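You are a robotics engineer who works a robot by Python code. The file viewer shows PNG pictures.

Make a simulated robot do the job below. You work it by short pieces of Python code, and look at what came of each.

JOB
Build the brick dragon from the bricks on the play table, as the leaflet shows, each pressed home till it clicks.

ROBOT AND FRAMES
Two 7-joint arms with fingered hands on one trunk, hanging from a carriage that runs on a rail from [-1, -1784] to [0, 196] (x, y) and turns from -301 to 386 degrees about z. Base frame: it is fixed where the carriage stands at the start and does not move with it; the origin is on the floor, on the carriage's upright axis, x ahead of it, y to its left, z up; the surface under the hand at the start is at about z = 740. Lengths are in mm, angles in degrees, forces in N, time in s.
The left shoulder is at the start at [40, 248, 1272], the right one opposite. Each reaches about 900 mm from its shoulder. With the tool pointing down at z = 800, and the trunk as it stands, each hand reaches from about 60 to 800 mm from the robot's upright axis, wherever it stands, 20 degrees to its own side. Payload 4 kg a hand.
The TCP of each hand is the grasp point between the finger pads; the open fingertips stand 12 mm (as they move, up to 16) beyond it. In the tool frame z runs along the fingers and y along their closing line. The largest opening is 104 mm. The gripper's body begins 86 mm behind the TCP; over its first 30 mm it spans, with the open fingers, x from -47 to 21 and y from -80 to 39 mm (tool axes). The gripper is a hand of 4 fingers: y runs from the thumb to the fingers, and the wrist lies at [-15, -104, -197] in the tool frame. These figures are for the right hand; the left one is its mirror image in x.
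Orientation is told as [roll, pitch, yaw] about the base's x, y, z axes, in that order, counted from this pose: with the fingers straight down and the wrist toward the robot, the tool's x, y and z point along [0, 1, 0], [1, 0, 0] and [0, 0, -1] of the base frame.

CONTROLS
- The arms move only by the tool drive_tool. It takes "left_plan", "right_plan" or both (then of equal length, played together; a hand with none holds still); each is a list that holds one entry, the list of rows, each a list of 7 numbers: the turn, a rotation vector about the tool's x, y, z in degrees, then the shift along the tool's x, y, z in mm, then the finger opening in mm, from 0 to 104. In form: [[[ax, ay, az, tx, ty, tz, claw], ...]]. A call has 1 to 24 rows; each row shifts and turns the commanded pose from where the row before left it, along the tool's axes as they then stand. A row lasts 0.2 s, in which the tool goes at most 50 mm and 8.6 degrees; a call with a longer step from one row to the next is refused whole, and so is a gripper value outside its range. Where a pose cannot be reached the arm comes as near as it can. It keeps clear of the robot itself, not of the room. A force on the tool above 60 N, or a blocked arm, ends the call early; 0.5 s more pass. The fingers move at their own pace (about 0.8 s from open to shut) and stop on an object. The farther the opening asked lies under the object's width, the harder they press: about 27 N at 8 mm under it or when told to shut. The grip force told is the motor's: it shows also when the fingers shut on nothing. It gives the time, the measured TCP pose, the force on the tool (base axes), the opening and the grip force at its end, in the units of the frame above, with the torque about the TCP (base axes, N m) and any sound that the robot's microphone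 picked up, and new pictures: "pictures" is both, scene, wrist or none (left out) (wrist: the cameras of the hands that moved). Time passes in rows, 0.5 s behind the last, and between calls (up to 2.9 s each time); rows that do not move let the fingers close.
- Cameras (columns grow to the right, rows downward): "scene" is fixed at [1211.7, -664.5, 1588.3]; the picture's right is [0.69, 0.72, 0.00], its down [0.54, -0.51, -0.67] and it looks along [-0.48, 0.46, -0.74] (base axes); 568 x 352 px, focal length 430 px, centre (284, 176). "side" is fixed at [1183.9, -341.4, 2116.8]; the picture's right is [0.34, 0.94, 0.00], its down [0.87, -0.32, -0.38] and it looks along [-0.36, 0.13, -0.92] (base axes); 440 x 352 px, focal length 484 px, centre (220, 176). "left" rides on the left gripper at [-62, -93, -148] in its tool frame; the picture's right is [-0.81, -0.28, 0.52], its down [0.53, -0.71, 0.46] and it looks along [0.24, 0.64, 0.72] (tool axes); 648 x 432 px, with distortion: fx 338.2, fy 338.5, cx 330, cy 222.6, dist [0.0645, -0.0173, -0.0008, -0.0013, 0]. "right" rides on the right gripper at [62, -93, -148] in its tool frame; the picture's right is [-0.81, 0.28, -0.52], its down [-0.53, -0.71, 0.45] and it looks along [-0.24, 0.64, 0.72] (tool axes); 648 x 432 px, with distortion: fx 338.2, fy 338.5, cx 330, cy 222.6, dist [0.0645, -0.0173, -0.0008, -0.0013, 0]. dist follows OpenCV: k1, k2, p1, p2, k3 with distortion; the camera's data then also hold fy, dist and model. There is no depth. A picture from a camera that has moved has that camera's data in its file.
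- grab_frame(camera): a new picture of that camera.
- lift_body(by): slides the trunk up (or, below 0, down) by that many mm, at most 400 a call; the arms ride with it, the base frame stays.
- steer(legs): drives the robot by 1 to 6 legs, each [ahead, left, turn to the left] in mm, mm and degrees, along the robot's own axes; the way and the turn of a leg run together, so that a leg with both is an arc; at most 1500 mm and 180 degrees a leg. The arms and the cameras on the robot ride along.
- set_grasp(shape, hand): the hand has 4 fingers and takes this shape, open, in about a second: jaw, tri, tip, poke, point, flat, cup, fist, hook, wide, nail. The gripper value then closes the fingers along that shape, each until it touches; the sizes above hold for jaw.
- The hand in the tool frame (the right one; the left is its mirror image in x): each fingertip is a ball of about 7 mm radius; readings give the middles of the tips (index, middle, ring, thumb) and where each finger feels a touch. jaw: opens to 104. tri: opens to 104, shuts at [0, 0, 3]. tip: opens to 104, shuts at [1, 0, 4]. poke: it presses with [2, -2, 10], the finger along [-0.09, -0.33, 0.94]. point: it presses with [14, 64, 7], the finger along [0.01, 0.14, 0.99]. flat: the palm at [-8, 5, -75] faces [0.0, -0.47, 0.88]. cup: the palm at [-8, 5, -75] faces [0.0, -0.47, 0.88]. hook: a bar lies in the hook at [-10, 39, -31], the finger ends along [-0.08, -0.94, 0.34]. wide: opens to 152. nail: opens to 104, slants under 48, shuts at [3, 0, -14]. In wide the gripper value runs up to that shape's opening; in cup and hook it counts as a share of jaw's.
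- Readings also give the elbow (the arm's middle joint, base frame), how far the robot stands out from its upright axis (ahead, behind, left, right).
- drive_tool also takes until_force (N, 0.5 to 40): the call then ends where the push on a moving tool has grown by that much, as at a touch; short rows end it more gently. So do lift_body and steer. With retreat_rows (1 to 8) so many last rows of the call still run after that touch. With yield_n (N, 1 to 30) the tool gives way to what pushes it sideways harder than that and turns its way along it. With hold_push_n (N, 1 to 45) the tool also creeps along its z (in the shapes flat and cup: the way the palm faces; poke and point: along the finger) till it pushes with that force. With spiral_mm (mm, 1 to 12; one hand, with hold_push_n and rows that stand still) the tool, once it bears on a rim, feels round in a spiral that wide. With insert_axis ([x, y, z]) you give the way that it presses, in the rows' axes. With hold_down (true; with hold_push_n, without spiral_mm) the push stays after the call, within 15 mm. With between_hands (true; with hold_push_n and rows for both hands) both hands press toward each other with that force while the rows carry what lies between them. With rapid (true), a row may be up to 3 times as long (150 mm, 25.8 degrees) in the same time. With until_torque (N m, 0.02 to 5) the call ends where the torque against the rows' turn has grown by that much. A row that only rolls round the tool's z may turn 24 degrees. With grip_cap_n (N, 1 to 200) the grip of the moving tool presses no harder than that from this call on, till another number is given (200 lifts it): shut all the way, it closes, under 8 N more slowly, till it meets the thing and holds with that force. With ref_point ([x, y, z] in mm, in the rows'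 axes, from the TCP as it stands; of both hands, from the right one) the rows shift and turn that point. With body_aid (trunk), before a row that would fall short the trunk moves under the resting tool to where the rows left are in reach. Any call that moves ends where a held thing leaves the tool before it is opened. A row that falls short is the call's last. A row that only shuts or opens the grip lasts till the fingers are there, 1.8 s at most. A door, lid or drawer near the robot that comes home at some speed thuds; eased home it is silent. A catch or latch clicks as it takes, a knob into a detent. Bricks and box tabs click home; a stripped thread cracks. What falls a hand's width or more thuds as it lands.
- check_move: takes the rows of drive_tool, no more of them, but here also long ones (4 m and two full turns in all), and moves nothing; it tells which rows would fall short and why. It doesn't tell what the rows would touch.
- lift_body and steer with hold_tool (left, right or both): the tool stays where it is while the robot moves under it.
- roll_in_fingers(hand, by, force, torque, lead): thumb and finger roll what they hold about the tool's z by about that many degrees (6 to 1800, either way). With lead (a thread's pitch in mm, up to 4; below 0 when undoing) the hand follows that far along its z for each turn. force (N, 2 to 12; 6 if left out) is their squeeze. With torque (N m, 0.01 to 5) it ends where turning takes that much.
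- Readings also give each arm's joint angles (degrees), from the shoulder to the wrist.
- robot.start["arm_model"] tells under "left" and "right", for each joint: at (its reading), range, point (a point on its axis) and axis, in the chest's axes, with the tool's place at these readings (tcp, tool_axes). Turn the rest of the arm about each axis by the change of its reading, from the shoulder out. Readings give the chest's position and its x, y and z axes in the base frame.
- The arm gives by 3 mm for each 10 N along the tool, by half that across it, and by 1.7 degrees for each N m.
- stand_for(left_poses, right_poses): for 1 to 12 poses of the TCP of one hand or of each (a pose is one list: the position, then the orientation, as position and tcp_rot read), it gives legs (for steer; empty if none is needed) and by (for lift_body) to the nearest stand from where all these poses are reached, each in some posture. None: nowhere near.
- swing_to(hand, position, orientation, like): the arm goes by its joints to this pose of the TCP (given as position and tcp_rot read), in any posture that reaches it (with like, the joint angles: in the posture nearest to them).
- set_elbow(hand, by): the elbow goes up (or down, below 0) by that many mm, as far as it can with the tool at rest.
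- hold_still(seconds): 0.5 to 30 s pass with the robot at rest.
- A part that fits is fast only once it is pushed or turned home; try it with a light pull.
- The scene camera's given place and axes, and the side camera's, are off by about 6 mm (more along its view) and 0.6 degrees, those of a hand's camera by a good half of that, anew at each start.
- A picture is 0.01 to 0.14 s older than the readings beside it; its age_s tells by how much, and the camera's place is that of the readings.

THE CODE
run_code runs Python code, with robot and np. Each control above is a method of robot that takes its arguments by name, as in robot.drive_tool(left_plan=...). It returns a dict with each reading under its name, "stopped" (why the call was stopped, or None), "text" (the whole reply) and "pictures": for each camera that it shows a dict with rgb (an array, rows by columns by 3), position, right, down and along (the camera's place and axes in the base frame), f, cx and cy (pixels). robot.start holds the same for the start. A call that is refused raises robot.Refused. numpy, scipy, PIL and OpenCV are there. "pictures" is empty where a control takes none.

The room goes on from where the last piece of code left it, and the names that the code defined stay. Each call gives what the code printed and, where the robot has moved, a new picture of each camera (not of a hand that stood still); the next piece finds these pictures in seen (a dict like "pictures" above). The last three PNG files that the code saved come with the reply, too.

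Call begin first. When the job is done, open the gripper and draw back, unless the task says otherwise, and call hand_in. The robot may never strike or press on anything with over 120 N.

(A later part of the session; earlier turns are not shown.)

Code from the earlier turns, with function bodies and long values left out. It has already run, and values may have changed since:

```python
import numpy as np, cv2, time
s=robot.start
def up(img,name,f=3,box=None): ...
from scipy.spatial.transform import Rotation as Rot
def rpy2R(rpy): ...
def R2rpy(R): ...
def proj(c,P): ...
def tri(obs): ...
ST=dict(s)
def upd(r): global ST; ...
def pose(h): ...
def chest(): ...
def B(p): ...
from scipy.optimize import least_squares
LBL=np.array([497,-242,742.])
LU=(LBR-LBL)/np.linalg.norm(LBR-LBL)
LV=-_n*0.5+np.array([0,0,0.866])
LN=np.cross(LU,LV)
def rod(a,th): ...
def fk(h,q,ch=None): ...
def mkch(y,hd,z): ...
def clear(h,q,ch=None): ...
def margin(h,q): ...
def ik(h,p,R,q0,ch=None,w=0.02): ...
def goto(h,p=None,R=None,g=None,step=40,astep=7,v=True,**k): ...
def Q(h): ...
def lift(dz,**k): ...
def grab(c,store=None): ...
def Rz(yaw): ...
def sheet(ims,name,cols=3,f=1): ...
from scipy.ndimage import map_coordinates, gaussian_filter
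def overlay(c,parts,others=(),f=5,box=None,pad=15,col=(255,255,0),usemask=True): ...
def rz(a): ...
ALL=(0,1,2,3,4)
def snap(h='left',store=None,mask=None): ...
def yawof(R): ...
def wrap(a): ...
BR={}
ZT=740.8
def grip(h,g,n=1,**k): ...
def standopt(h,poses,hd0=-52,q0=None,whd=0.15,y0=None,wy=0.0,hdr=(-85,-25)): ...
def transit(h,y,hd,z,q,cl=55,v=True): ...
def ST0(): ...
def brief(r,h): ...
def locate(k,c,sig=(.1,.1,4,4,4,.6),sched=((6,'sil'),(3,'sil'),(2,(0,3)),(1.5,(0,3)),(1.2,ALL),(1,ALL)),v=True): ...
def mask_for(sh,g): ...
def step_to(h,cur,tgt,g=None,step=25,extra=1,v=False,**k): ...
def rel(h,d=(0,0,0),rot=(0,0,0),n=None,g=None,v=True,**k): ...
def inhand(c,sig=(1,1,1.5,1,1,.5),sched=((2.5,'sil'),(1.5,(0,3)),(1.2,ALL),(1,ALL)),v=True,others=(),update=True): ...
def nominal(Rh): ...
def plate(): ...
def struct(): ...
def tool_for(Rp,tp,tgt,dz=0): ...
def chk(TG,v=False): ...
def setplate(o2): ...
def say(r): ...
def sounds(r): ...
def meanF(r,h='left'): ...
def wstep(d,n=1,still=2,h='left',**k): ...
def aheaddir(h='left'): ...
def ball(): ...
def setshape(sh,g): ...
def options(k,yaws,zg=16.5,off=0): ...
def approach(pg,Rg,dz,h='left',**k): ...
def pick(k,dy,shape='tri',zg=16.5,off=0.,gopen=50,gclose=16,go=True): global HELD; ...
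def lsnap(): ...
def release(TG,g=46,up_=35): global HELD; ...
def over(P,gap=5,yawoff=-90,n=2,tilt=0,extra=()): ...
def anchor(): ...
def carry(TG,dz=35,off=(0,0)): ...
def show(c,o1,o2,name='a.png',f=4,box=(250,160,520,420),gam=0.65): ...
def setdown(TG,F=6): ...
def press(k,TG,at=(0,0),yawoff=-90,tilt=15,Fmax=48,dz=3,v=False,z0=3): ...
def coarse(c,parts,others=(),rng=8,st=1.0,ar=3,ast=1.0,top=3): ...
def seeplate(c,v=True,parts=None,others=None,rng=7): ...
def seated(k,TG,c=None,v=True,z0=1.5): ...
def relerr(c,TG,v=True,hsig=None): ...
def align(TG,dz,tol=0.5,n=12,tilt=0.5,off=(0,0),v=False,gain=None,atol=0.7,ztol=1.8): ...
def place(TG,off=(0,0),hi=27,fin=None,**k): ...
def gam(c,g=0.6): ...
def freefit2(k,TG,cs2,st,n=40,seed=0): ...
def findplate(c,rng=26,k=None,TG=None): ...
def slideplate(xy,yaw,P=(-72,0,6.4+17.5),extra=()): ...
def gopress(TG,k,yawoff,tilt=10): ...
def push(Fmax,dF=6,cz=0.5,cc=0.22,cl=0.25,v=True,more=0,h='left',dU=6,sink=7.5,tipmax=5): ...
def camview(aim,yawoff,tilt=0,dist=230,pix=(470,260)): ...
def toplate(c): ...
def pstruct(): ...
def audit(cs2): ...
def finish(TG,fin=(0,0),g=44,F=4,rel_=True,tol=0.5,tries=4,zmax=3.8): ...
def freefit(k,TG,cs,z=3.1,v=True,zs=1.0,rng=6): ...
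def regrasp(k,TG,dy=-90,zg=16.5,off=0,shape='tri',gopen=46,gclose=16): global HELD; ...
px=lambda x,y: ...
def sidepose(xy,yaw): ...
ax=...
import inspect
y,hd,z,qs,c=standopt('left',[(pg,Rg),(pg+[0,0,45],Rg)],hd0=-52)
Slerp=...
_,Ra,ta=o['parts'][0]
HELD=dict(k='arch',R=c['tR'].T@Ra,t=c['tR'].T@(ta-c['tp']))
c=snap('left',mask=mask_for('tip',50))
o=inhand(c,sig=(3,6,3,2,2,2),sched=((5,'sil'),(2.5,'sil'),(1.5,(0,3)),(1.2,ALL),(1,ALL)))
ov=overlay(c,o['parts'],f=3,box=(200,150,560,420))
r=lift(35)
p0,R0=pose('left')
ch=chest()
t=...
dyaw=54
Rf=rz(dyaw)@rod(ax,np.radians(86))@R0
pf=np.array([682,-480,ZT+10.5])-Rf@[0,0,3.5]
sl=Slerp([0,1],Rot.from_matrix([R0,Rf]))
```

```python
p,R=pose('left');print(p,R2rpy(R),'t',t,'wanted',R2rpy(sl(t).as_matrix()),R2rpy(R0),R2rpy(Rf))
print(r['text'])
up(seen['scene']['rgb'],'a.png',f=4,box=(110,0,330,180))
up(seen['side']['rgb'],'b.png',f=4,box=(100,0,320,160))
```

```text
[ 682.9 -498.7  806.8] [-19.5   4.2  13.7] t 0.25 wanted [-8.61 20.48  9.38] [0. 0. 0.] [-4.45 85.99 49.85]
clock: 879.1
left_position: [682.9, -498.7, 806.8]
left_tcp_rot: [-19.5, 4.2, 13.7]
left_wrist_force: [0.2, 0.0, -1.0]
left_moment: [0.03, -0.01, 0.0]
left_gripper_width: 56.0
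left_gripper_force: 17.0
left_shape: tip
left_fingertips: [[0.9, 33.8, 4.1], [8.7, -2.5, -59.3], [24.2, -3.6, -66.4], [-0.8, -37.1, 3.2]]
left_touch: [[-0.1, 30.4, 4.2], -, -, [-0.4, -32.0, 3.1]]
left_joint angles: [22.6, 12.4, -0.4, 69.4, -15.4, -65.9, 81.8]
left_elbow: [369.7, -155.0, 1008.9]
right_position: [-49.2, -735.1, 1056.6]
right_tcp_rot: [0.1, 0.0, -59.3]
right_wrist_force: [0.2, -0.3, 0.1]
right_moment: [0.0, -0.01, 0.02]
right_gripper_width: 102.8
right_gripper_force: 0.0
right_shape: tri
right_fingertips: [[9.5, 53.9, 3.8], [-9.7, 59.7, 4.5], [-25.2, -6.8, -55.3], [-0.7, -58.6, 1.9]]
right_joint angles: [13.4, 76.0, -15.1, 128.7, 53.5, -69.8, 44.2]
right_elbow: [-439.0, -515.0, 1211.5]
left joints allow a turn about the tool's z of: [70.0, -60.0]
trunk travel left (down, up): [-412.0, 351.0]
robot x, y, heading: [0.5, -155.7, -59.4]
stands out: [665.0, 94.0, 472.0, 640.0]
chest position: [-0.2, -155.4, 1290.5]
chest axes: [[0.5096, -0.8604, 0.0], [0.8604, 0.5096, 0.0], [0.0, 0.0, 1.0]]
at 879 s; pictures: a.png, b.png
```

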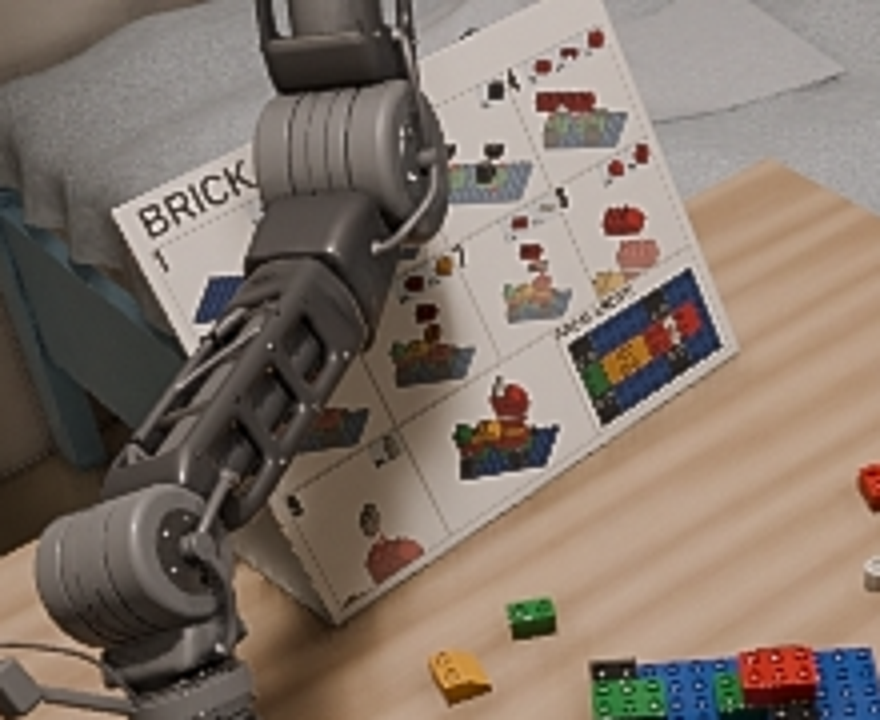

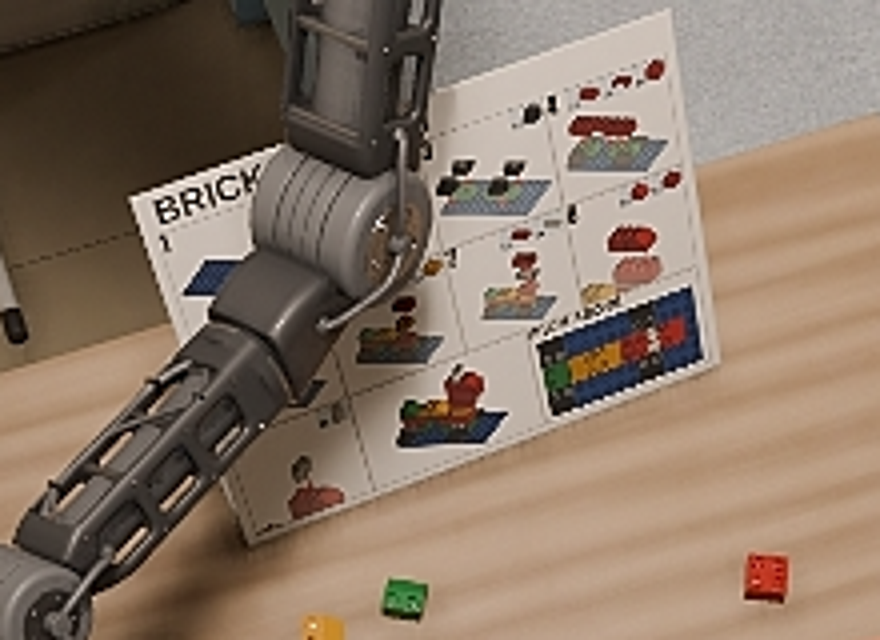

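```python
Rstart=R0.copy()
R0=np.array([[0,1,0],[1,0,0],[0,0,-1.]])
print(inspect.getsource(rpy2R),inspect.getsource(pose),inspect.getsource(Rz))
import dis,builtins,types
def gl(code):
    s={i.argval for i in dis.get_instructions(code) if i.opname=='LOAD_GLOBAL'}
    for k in code.co_consts:
        if isinstance(k,types.CodeType):s|=gl(k)
    return s
used={}
for n_,f_ in list(globals().items()):
    if inspect.isfunction(f_) and f_.__globals__ is globals():
        for g_ in gl(f_.__code__):
            if g_ in globals() and not callable(globals()[g_]) and not inspect.ismodule(globals()[g_]):used.setdefault(g_,[]).append(n_)
for g_ in used:print(g_,used[g_][:5])
print(LBL,LU,LV)
cs_,cd_=seen['scene'],seen['side']
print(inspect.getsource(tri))
for nm,a_,b_,a0_,b0_ in(('TL',(138,52),(132.5,49),(153,56),(151,44)),('BL',(195,156.2),(162.5,136.8),(212,158),(177,144)),('BR',(294.3,88),(279.5,90.5),(301,88),(289,93))):
    print(nm,tri([(cs_,a_),(cd_,b_)]),tri([(cs_,a0_),(cd_,b0_)]))
```

```text
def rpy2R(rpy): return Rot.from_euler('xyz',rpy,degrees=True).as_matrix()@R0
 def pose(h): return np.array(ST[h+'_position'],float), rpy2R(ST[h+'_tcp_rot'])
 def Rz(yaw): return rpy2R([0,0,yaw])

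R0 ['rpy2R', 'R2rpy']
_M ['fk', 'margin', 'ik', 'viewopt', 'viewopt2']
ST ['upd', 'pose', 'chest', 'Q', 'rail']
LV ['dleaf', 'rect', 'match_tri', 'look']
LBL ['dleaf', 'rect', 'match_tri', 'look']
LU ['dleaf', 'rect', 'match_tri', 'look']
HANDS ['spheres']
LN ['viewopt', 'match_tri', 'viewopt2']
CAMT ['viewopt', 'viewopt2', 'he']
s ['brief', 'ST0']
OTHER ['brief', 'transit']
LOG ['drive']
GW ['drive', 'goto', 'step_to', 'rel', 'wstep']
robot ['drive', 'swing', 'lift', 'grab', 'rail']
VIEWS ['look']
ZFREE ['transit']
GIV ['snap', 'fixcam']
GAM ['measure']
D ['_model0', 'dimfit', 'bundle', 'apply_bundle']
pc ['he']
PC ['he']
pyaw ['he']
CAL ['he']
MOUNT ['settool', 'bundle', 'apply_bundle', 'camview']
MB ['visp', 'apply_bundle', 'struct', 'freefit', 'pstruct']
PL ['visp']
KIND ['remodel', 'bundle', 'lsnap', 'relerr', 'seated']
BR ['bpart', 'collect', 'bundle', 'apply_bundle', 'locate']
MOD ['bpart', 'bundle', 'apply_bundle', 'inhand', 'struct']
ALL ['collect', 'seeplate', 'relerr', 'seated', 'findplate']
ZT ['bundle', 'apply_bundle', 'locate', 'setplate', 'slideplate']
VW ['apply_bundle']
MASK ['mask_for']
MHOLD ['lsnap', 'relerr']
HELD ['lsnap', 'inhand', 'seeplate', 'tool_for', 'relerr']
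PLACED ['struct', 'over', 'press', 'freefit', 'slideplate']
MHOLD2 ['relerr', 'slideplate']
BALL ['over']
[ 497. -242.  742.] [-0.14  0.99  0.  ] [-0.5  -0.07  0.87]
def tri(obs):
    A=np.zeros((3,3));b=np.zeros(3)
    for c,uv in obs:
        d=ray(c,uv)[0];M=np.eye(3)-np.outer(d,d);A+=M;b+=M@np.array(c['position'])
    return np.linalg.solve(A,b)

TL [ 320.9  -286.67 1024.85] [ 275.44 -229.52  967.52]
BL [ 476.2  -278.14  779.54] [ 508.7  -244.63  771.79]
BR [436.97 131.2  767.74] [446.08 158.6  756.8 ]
at 879 s; pictures: none, as the robot has not moved
```

```python
print(type(s), s is robot.start, list(robot.start['pictures'].keys()))
P0_=robot.start['pictures']
from PIL import Image
def crop(img,box,f=4): return np.array(Image.fromarray(img).crop(box).resize(((box[2]-box[0])*f,(box[3]-box[1])*f),Image.BICUBIC))
bs,bd=(125,0,315,170),(120,0,310,160)
Image.fromarray(np.hstack([crop(P0_['scene']['rgb'],bs),crop(seen['scene']['rgb'],bs)])).save('a.png')
Image.fromarray(np.hstack([crop(P0_['side']['rgb'],bd),crop(seen['side']['rgb'],bd)])).save('b.png')
print(fk('left',qs[1],chest())[2][3],fk('left',Q('left'),chest())[2][3])
```

```text
<class 'dict'> True ['scene', 'right', 'left', 'side']
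[ 461.    -65.67 1056.8 ] [ 370.06 -157.16 1009.69]
at 879 s; pictures: a.png, b.png
```

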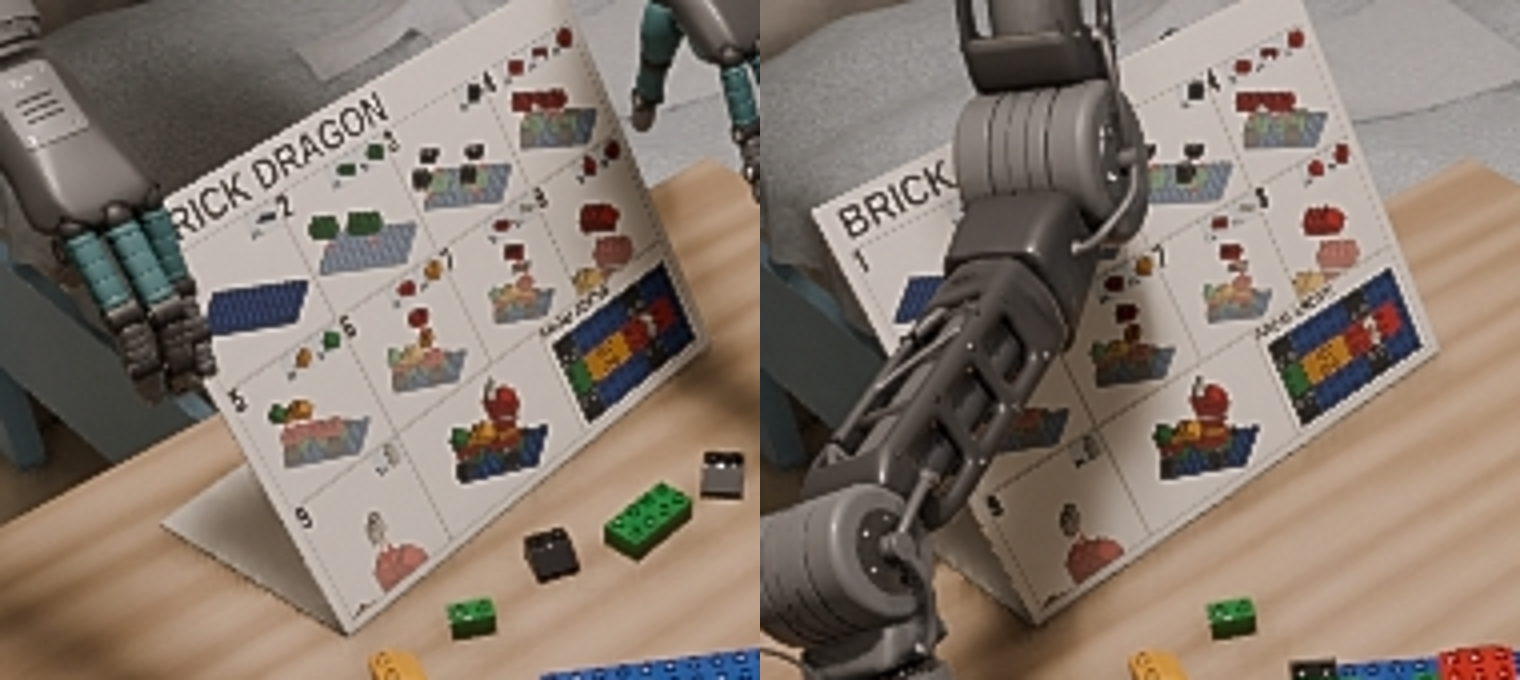

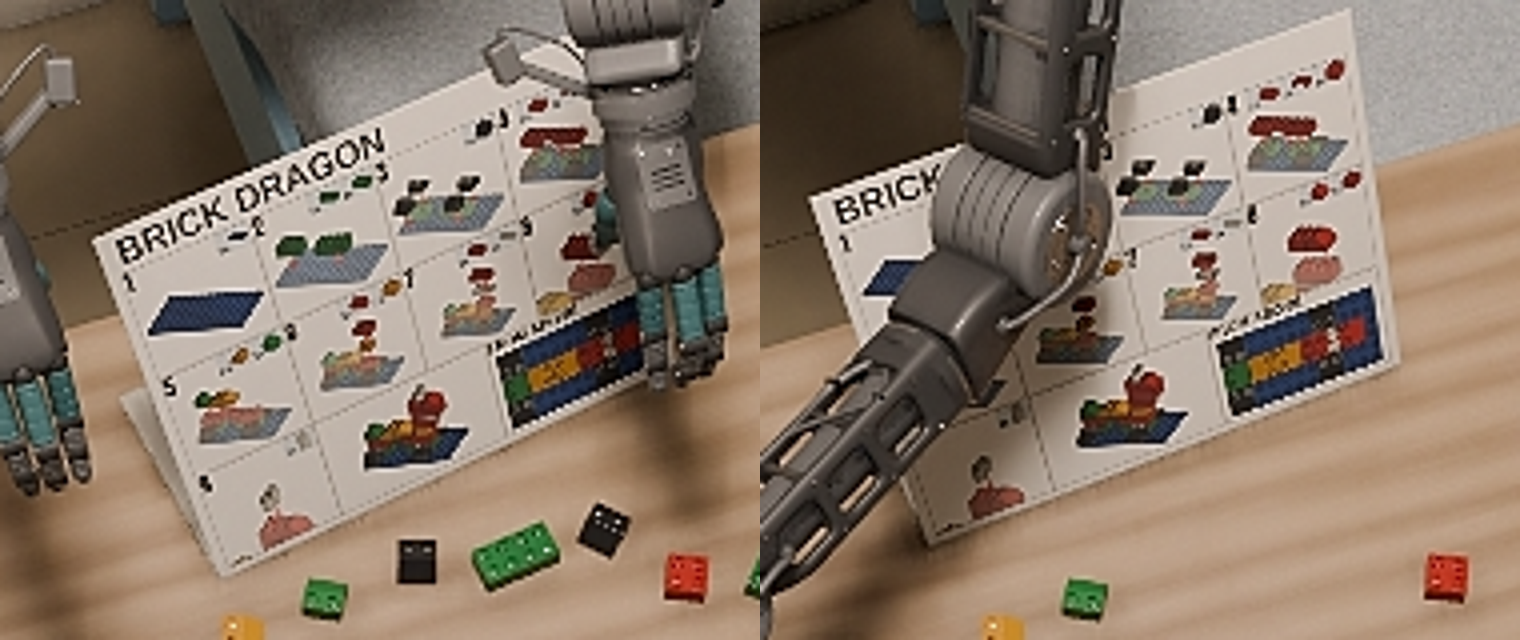

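```python
r=lift(90,until_force=8);say(r);print(r['left_elbow'],Q('left'),np.round(clear('left',Q('left'))))
a_=upd(robot.hold_still(seconds=1.0));print(sounds(a_))
cs_=grab('scene');cd_=grab('side')
Image.fromarray(np.hstack([crop(P0_['scene']['rgb'],bs),crop(cs_['rgb'],bs)])).save('a.png')
Image.fromarray(np.hstack([crop(P0_['side']['rgb'],bd),crop(cd_['rgb'],bd)])).save('b.png')
```

```text
[885.2] z=895.6 F=[0.7, -0.2, -0.5] M=[-0.01, 0.02, 0.0] w=55.6 gf=16.8 touch=[[-1.1, 30.6, 4.4], None, None, [-0.9, -32.7, 3.0]] []
[372.8, -155.3, 1100.4] [ 22.8  12.7  -0.9  69.2 -15.1 -65.9  82.2] [ 41. 160.]
[]
at 886 s; pictures: scene, right, left, side, a.png, b.png
```

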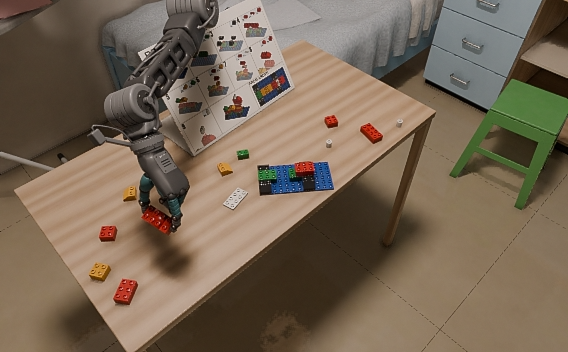

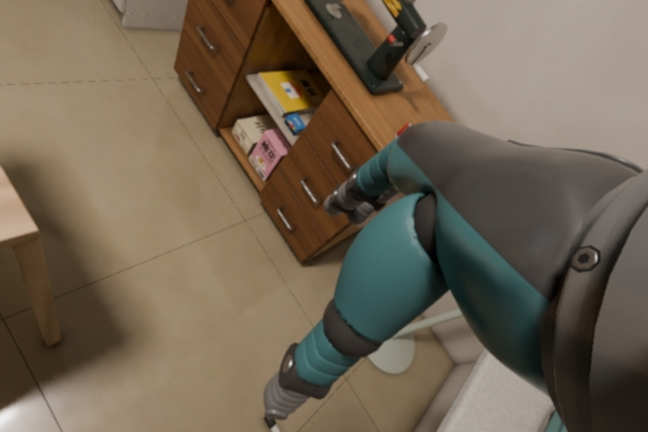

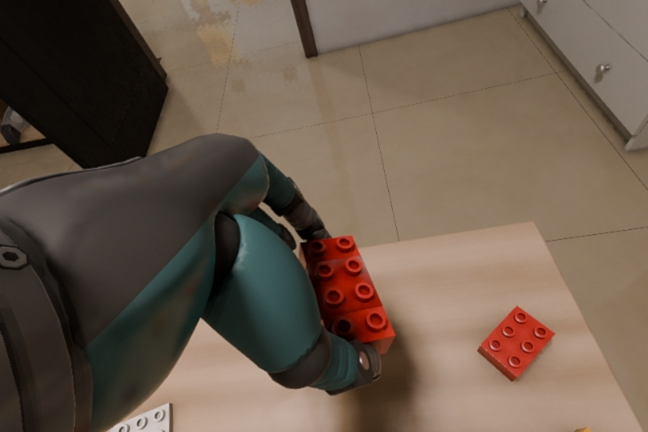

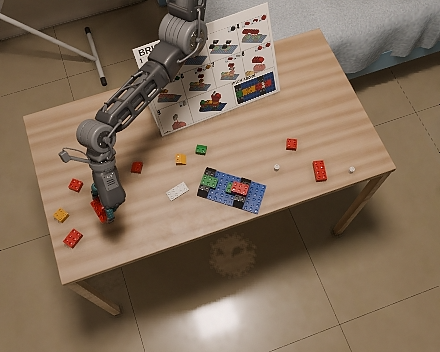

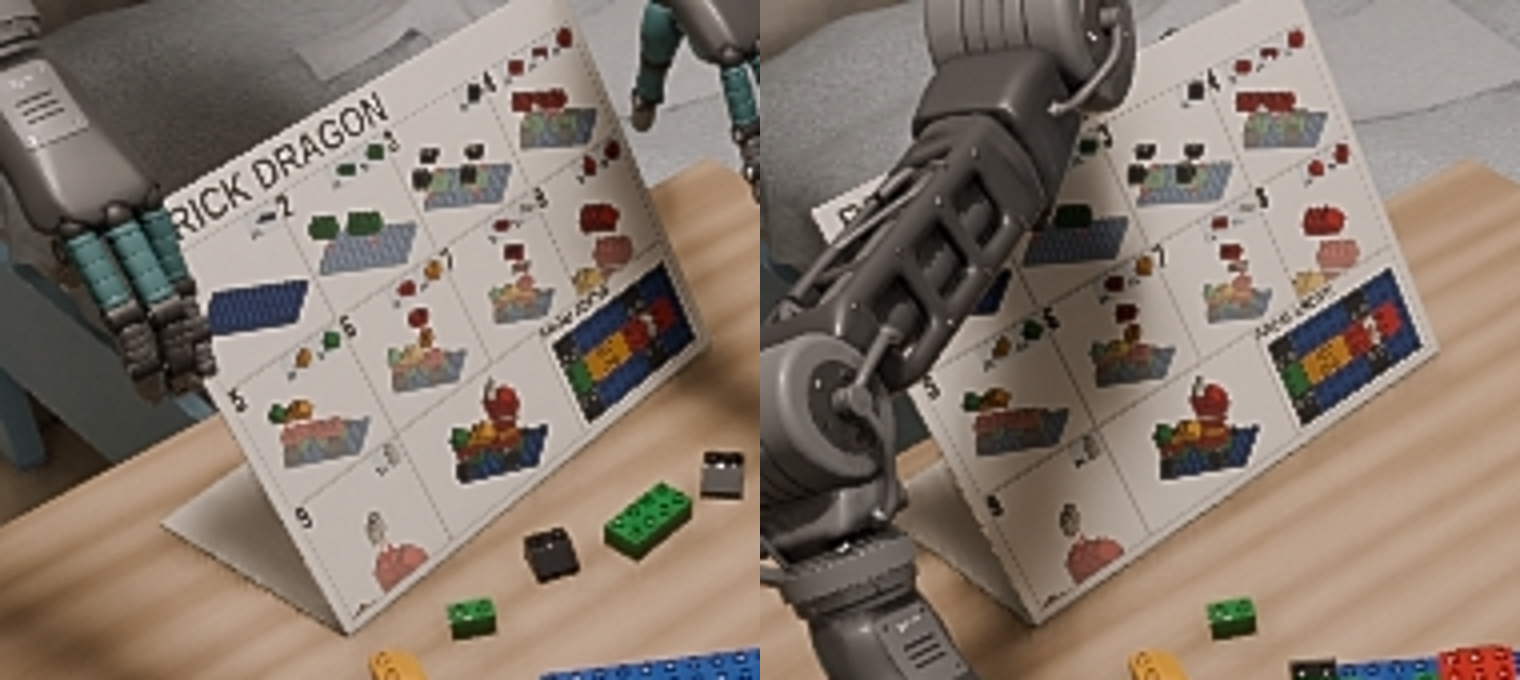

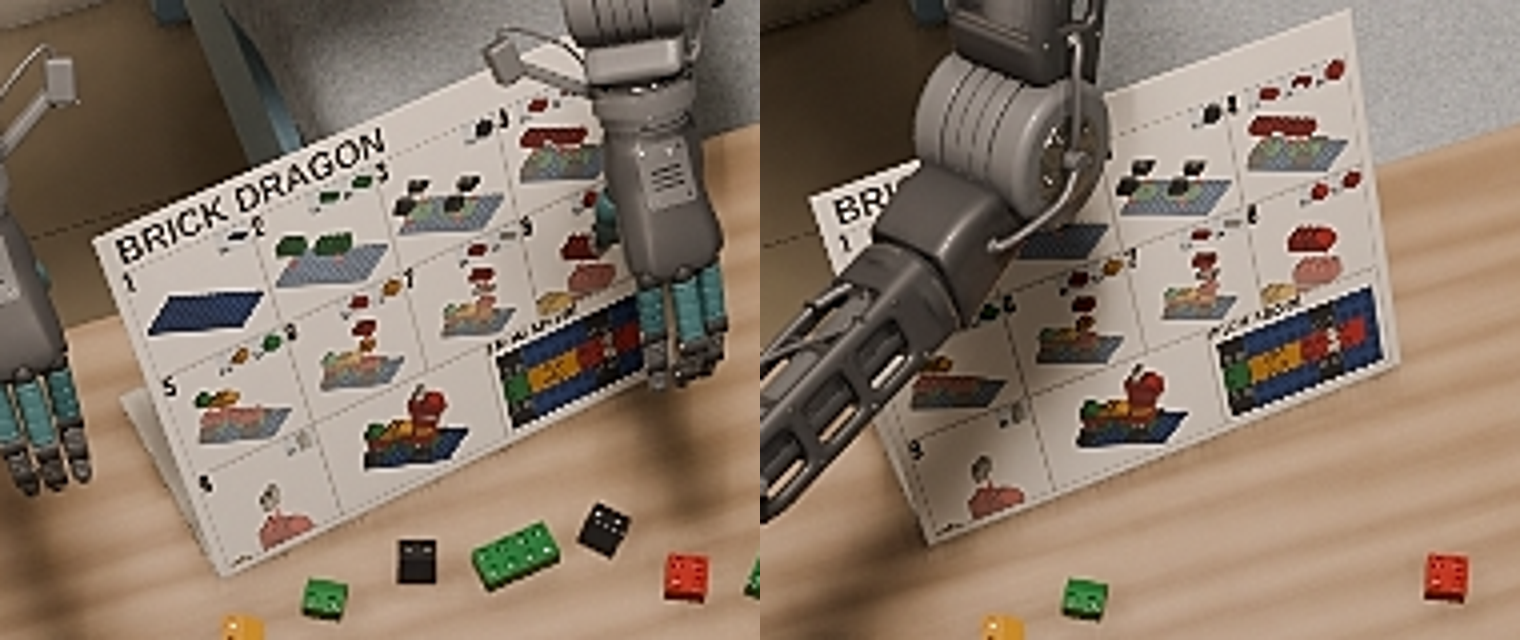

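```python
import cv2
LEAF0=(LBL.copy(),LU.copy(),LV.copy(),LN.copy())
def leaffit(cams,x0=(-25,-25,-4),show_=True):
    L0,U0,V0,N0=LEAF0
    uu,vv=np.meshgrid(np.arange(15,405,3.),np.arange(10,295,3.));P=L0+uu.reshape(-1,1)*U0+vv.reshape(-1,1)*V0
    ctr=L0+205*U0+75*np.array([V0[0],V0[1],0])/np.linalg.norm(V0[:2])
    def samp(c,P):
        uv=proj(c,P);im=gaussian_filter(c['rgb'].astype(float),(0.8,0.8,0));return np.stack([map_coordinates(im[...,k],[uv[:,1],uv[:,0]],order=1,mode='nearest') for k in range(3)],1)
    ref=[samp(P0_[n],P) for n in cams]
    def mv(x,P): return (P-ctr)@rz(x[2]).T+ctr+[x[0],x[1],0]
    def res(x): return np.concatenate([(samp(c,mv(x,P))-r_).ravel() for c,r_ in zip(cams.values(),ref)])
    best=None
    for st_ in (x0,(0,0,0),(-15,-30,-4),(-30,-30,-3)):
        o=least_squares(res,np.array(st_,float)+1e-3,loss='cauchy',f_scale=12,x_scale=[1,1,.3],diff_step=None,max_nfev=40,jac=lambda x:np.array([(res(x+e)-res(x-e))/(2*e.max()) for e in np.diag([.5,.5,.15])]).T)
        if best is None or o.cost<best.cost:best=o
    x=best.x;C=np.array([L0,L0+410*U0,L0+305*V0,L0+410*U0+305*V0])
    print('centre shift',x,np.hypot(*x[:2]),'corners',np.linalg.norm(mv(x,C)-C,axis=1))
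    return x,mv(x,L0[None])[0],rz(x[2])@U0,rz(x[2])@V0,rz(x[2])@N0
xl,LBL,LU,LV,LN=leaffit({'scene':cs_,'side':cd_})
print(LBL,LU,LV)
```

```text
centre shift [-27.04 -22.34  -4.32] 35.07147422691404 corners [51.21 28.66 46.64 19.35]
[ 455.14 -271.5   742.  ] [-0.06  1.    0.  ] [-0.5  -0.03  0.87]
at 886 s; pictures: none, as the robot has not moved
```

```python
c=snap('left',mask=mask_for('tip',50))
o=inhand(c,sig=(3,6,3,2,2,2),sched=((5,'sil'),(2.5,'sil'),(1.5,(0,3)),(1.2,ALL),(1,ALL)))
print((o['parts'][0][1])[:,2],yawof(o['parts'][0][1]))
cand={}
for yw in(140,155,170,185,200,215):
    Rf=rz(yw)@rod([1,0,0],np.radians(-4))@HELD['R'].T;pf=np.array([680,-480,ZT])-Rf@HELD['t']
    y,hd,z,qs,cc=standopt('left',[(pf,Rf),(pf+[0,0,45],Rf)],hd0=-52);cand[yw]=(y,hd,z,qs,pf,Rf)
    print(yw,R2rpy(Rf),round(y),round(hd),round(z),qs[0].round(),round(cc,1),np.round(clear('left',qs[0],mkch(y,hd,z))))
    for dy in(-90,90):
        Rg=Rz(yw+dy);pg=np.array([680,-480,ZT+18])
        y,hd,z,qs,cc=standopt('left',[(pg,Rg),(pg+[0,0,45],Rg)],hd0=-52);print('     repick',wrap(yw+dy),round(y),round(hd),round(z),qs[0].round(),round(cc,1))
```

```text
inhand [ 6.24 -0.69 10.25] dev [ 0.44 -0.03 -0.1 ] chg [-0.1   0.01  0.47 -0.57 -0.14 -0.39] n 392 rms 0.26
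[ 0.16 -0.32  0.93] -166.29809475220426
140 [-36.14  -0.28 -39.76] -260 -56 1290 [  9.  35.  -4.  60.  84. -39. -15.] 10.6 [60. 12.]
     repick 50 -573 -50 1411 [  1.  36. -15.  64.   2. -71. 112.] 2.7
     repick -130 -426 -57 1290 [  10.   42.    7.   54.   76.  -86. -107.] 14.5
155 [-36.14  -0.28 -24.76] -199 -56 1290 [ 13.  34. -14.  63.  57. -25.  25.] 7.6 [60. 12.]
     repick 65 -622 -50 1400 [ -1.  38. -12.  64.   7. -77. 119.] 3.5
     repick -115 -391 -55 1290 [ 12.  38.   4.  58.  75. -77. -92.] 10.4
170 [-36.14  -0.28  -9.76] -173 -55 1290 [ 16.  32. -24.  66.  14. -26.  80.] 4.1 [60. 12.]
     repick 80 -662 -49 1383 [ -1.  40.  -8.  63.  13. -83. 126.] 4.8
     repick -100 -348 -53 1290 [ 14.  35.   0.  61.  70. -67. -74.] 7.3
185 [-36.14  -0.28   5.24] -160 -56 1290 [ 19.  31. -31.  67.  -8. -38. 113.] 2.8 [60. 12.]
     repick 95 -738 -51 1369 [ -8.  47.  -3.  60.  24. -84. 133.] 7.1
     repick -85 -290 -53 1290 [ 17.  33.  -6.  64.  63. -55. -53.] 5.3
200 [-36.14  -0.28  20.24] -165 -56 1290 [ 21.  30. -36.  67. -14. -53. 131.] 2.5 [60. 12.]
     repick 110 -759 -54 1351 [-13.  53.  -3.  57.  41. -86. 144.] 11.2
     repick -70 -247 -53 1290 [ 19.  31. -12.  65.  50. -47. -28.] 3.8
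215 [-36.14  -0.28  35.24] -256 -55 1337 [ 15.  30. -34.  67. -20. -59. 146.] 2.7 [60. 12.]
     repick 125 -847 -55 1310 [-24.  58.   9.  52.  52. -87. 144.] 18.9
     repick -55 -220 -53 1290 [ 21.  30. -18.  66.  34. -44.   1.] 2.6
at 886 s; pictures: none, as the robot has not moved
```

```python
y,hd,z,qs,pf,Rf=cand[200]
transit('left',y,hd,z,qs[1])
c=snap('left',mask=mask_for('tip',50))
o=inhand(c,sig=(2,4,2,1,1,1),sched=((4,'sil'),(2.5,'sil'),(1.5,(0,3)),(1.2,ALL),(1,ALL)))
_,Ra,ta=o['parts'][0];print(Ra[:,2],ta,yawof(Ra))
r=lift(-(ta[2]-ZT-10),until_force=3);say(r)
c=snap('left',mask=mask_for('tip',50))
o=inhand(c,sig=(2,4,2,1,1,1));_,Ra,ta=o['parts'][0];print(Ra[:,2],ta,yawof(Ra))
```

```text
rail [-2.5, -162.4, -56.3] None
[890.9] left p=[679.8, -478.4, 797.0] rot=[-35.8, -0.2, 20.3] F=[0.2, 0.6, -0.7] M=[0.03, -0.02, -0.01] w=55.3 gf=15.2 stop=None
  q [ 19.   31.1 -30.3  75.8 -11.8 -58.1 124.3] want [ 20.  33. -33.  77. -10. -59. 127.] chest [-0.8, -165.3, 1293.4] -56.3 [61. 58.]
 inhand [ 7.17 -0.29 10.44] dev [ 0.3   0.36 -0.7 ] chg [-0.14  0.39 -0.6   0.89  0.45  0.24] n 387 rms 0.31
[ 0.03 -0.07  1.  ] [ 680.15 -479.63  784.24] -159.40965190115386
  [893.8] z=764.4 F=[0.2, -0.3, -0.9] M=[-0.01, 0.02, 0.02] w=56.1 gf=17.6 touch=[[0.3, 31.2, 4.7], None, None, [1.1, -32.9, 2.5]] []
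 inhand [ 7.57 -0.21 10.65] dev [0.38 0.55 0.99] chg [ 0.08  0.19  1.69  0.37 -0.12  0.23] n 383 rms 0.31
[ 0.02 -0.08  1.  ] [ 680.32 -479.52  750.92] -160.7933260777623
at 894 s; pictures: scene, right, left, side
```

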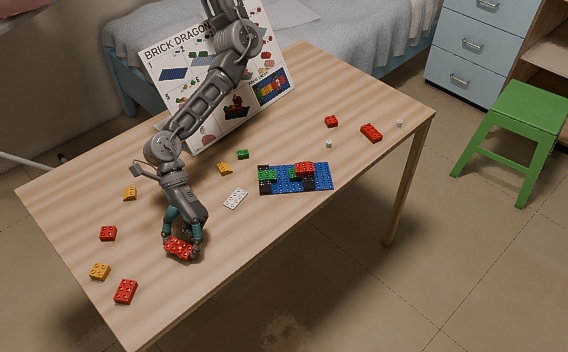

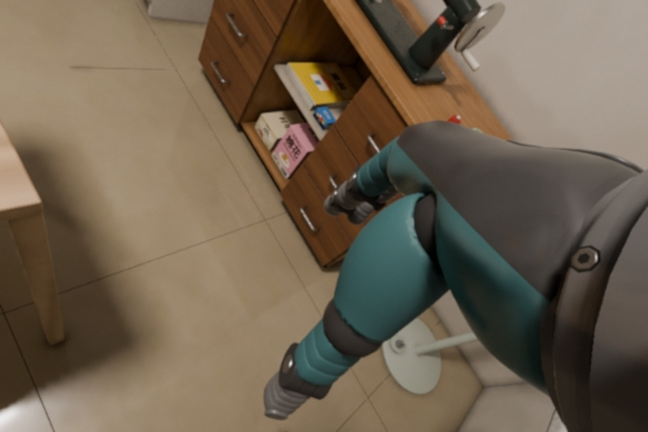

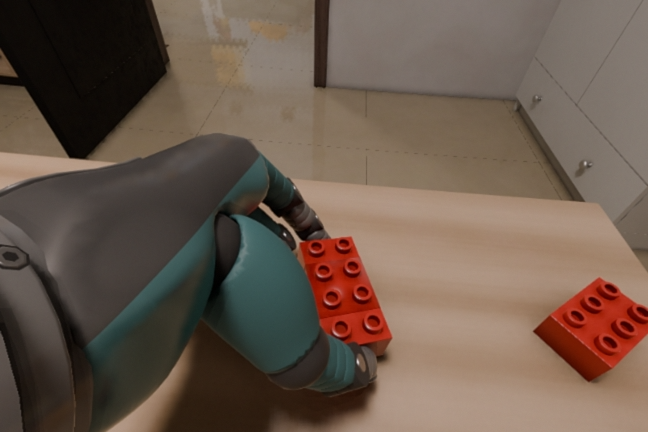

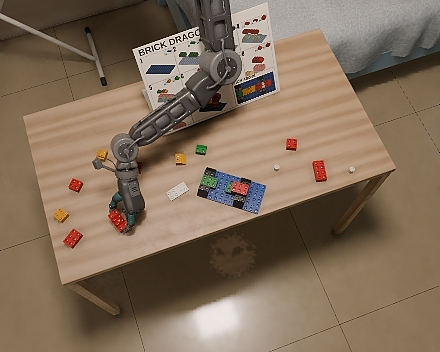

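```python
r=lift(-14,until_force=2.5);say(r)
c=snap('left',mask=mask_for('tip',50))
o=inhand(c,sig=(2,4,2,1,1,1));_,Ra,ta=o['parts'][0];print(Ra[:,2],ta,yawof(Ra))
assert ta[2]<ZT+4
r=grip('left',82,2);say(r);HELD={}
r=lift(45);say(r)
BR['arch']['t']=np.array([ta[0],ta[1],ZT]);BR['arch']['yaw']=yawof(Ra)
c=lsnap();o=locate('arch',c)
sheet([overlay(c,o['parts'],f=3,box=(200,150,560,420))],'a.png',1)
```

```text
LIFT STOP the force on the tool changed by as much as was asked; the commanded pose is now the measured one
  [895.4] z=752.2 F=[0.0, -0.1, 1.3] M=[0.03, -0.06, -0.02] w=56.4 gf=17.6 touch=[[0.7, 31.2, 4.4], None, None, [-1.7, -31.6, 2.9]] ['stopped: the force on the tool changed by as much as was asked; the commanded pose is now the measured one']
 inhand [ 5.74 -0.3  11.08] dev [-0.06 -3.94 -1.15] chg [-0.41 -4.48 -2.16 -1.23  0.13 -0.14] n 395 rms 0.32
[ 0.01 -0.    1.  ] [ 680.85 -480.5   739.98] -158.8952447454711
  [896.8] z=751.7 F=[0.4, 0.3, -0.5] M=[0.0, -0.01, 0.0] w=83.0 gf=0.0 touch=None []
  [898.0] z=797.7 F=[0.3, -0.1, -0.5] M=[0.02, 0.0, -0.01] w=83.0 gf=0.0 touch=None []
arch [ 680.32 -479.77  740.72] -158.78 x [-0.    0.    0.12 -0.53  0.73 -0.02] n 243 rms 0.28 in tool [30.76 -0.96 46.58]
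at 898 s; pictures: scene, right, left, side, a.png
```

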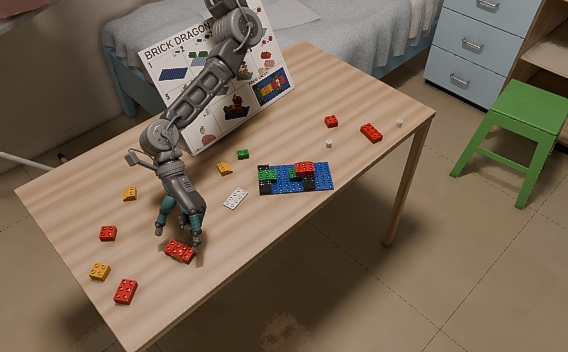

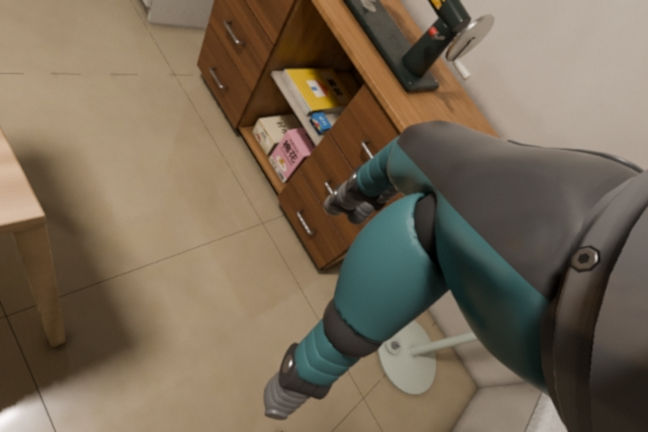

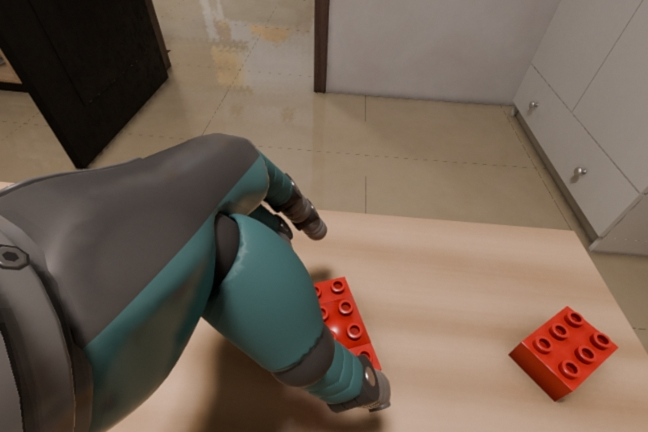

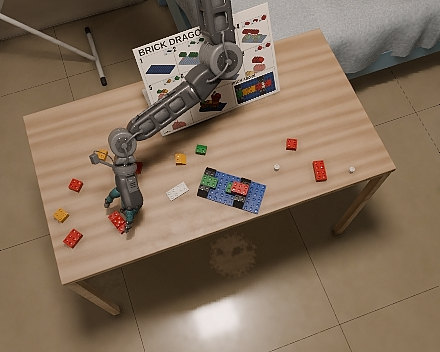

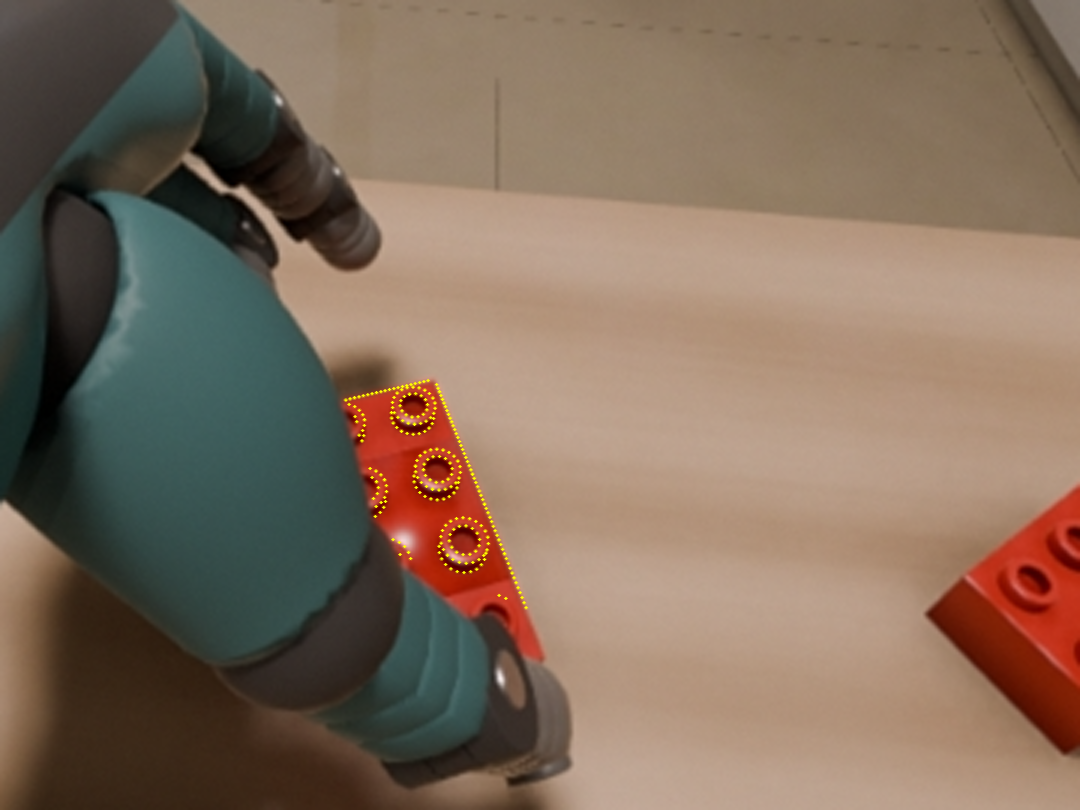

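```python
BR['arch']['yaw']=wrap(BR['arch']['yaw']+180)
pick('arch',-90,shape='tri',zg=17.5,off=18.5)
print(ST['left_fingertips'],ST['left_touch'])
```

```text
rail [0.6, -269.1, -52.6] None
[907.6] left p=[697.3, -473.2, 802.6] rot=[-0.1, -0.1, -69.0] F=[-0.4, 0.4, 0.0] M=[0.0, 0.0, 0.0] w=83.0 gf=0.0 stop=None
  q [ 16.   35.1  -7.7  72.6  51.  -53.1 -25.6] want [ 16.  35.  -8.  73.  51. -53. -25.] chest [0.8, -268.8, 1289.5] -52.6 [68. 78.]
arch [ 679.96 -481.38  740.64] 21.02 x [-0.01 -0.01 -0.2  -0.36 -1.61 -0.1 ] n 553 rms 0.38 in tool [-18.59   1.82  61.87]
   to go [-1.19 -1.52  7.8 ] rms 0.42
   to go [ 0.91 -0.02  6.72] rms 0.41
   to go [ 0.65 -0.49  8.22] rms 0.41
arch [ 680.48 -482.03  741.13] 21.08 x [-0.02  0.   -0.08  0.02 -0.1   0.4 ] n 485 rms 0.39 in tool [-16.89   0.49  17.16]
  [915.9] z=758.3 F=[-0.3, -0.7, -0.2] M=[0.0, 0.01, -0.01] w=25.2 gf=26.8 touch=[[-9.6, 16.1, 3.2], [7.8, 15.3, 3.0], None, [0.0, -16.0, 2.1]] []
 inhand [-17.62   0.32  16.98] dev [-0.31  0.21  0.65] chg [-0.35  0.16  0.75 -0.76 -0.03 -0.23] n 451 rms 0.44
  [917.0] z=793.1 F=[-0.5, 0.6, 0.2] M=[-0.03, -0.03, 0.01] w=24.8 gf=27.0 touch=[[-9.0, 16.2, 3.2], [8.1, 16.1, 3.2], None, [0.3, -15.9, 2.0]] []
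 inhand [-17.43   0.6   16.91] dev [-0.54  0.74  0.66] chg [-0.24  0.52  0.01  0.07  0.22 -0.23] n 460 rms 0.41
[[-9.0, 19.3, 3.0], [6.7, 20.1, 2.4], [24.9, -5.6, -65.1], [0.4, -19.4, 1.9]] [[-9.0, 16.2, 3.2], [8.1, 16.1, 3.2], None, [0.3, -15.9, 2.0]]
at 917 s; pictures: scene, right, left, side, a.png
```

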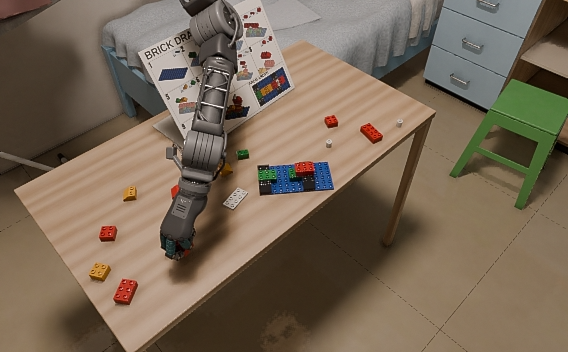

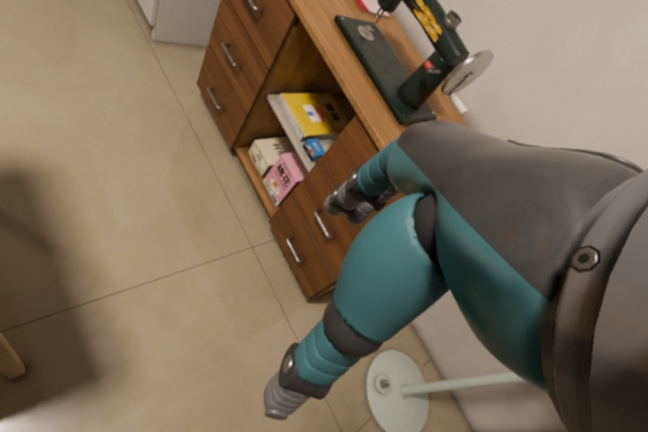

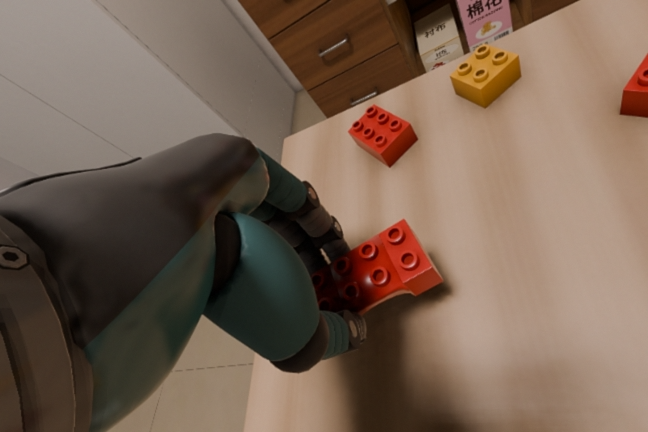

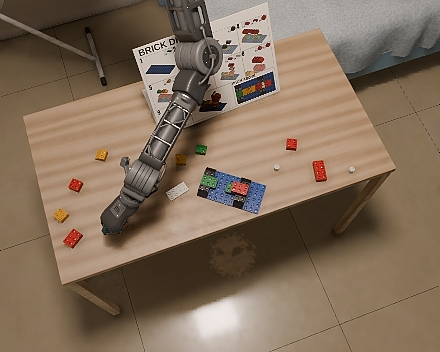

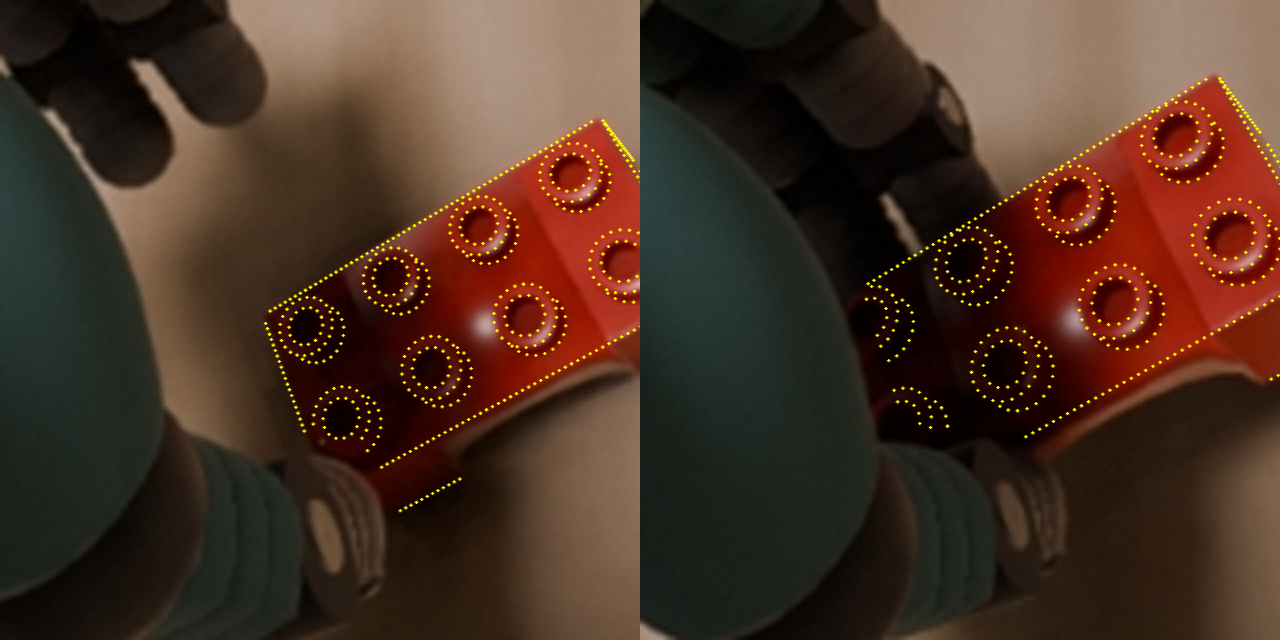

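```python
TG=(-32,0,25.6,0);off=np.array([-2.5,0])
carry(TG,40,off=off)
c,e,a,o1,o2=align(TG,27,tol=1,off=off,n=4)
show(c,o1,o2,'a.png',f=3,box=(230,120,560,420))
```

```text
rail [1.2, 143.5, -52.8] None
[925.6] left p=[686.6, -145.3, 822.8] rot=[-0.6, 0.5, -37.2] F=[-0.7, 0.2, -0.2] M=[-0.03, 0.02, -0.02] w=24.1 gf=27.1 stop=None
  q [ 26.3  29.6 -21.9  73.   18.4 -57.4  30.1] want [ 27.  30. -23.  73.  19. -57.  31.] chest [1.0, 142.6, 1289.2] -52.8 [116.  98.]
 plate [ 697.04 -133.15  739.84] 52.15 n 1794 rms 0.39
 inhand [-17.53   1.05  17.03] dev [-0.05  1.06 -1.93] chg [ 0.48  0.31 -2.59 -0.22 -0.22  0.01] n 495 rms 0.43
  err [-2.42 -0.34 40.3 ] ang [ 0.39 -0.45  2.63] rms 0.43 0.39
  err [-1.61  0.34 26.7 ] ang [ 0.57 -0.14 -1.45] rms 0.44 0.39
  err [-2.62  0.22 26.57] ang [ 0.66 -0.55  0.51] rms 0.43 0.39
at 928 s; pictures: scene, right, left, side, a.png
```

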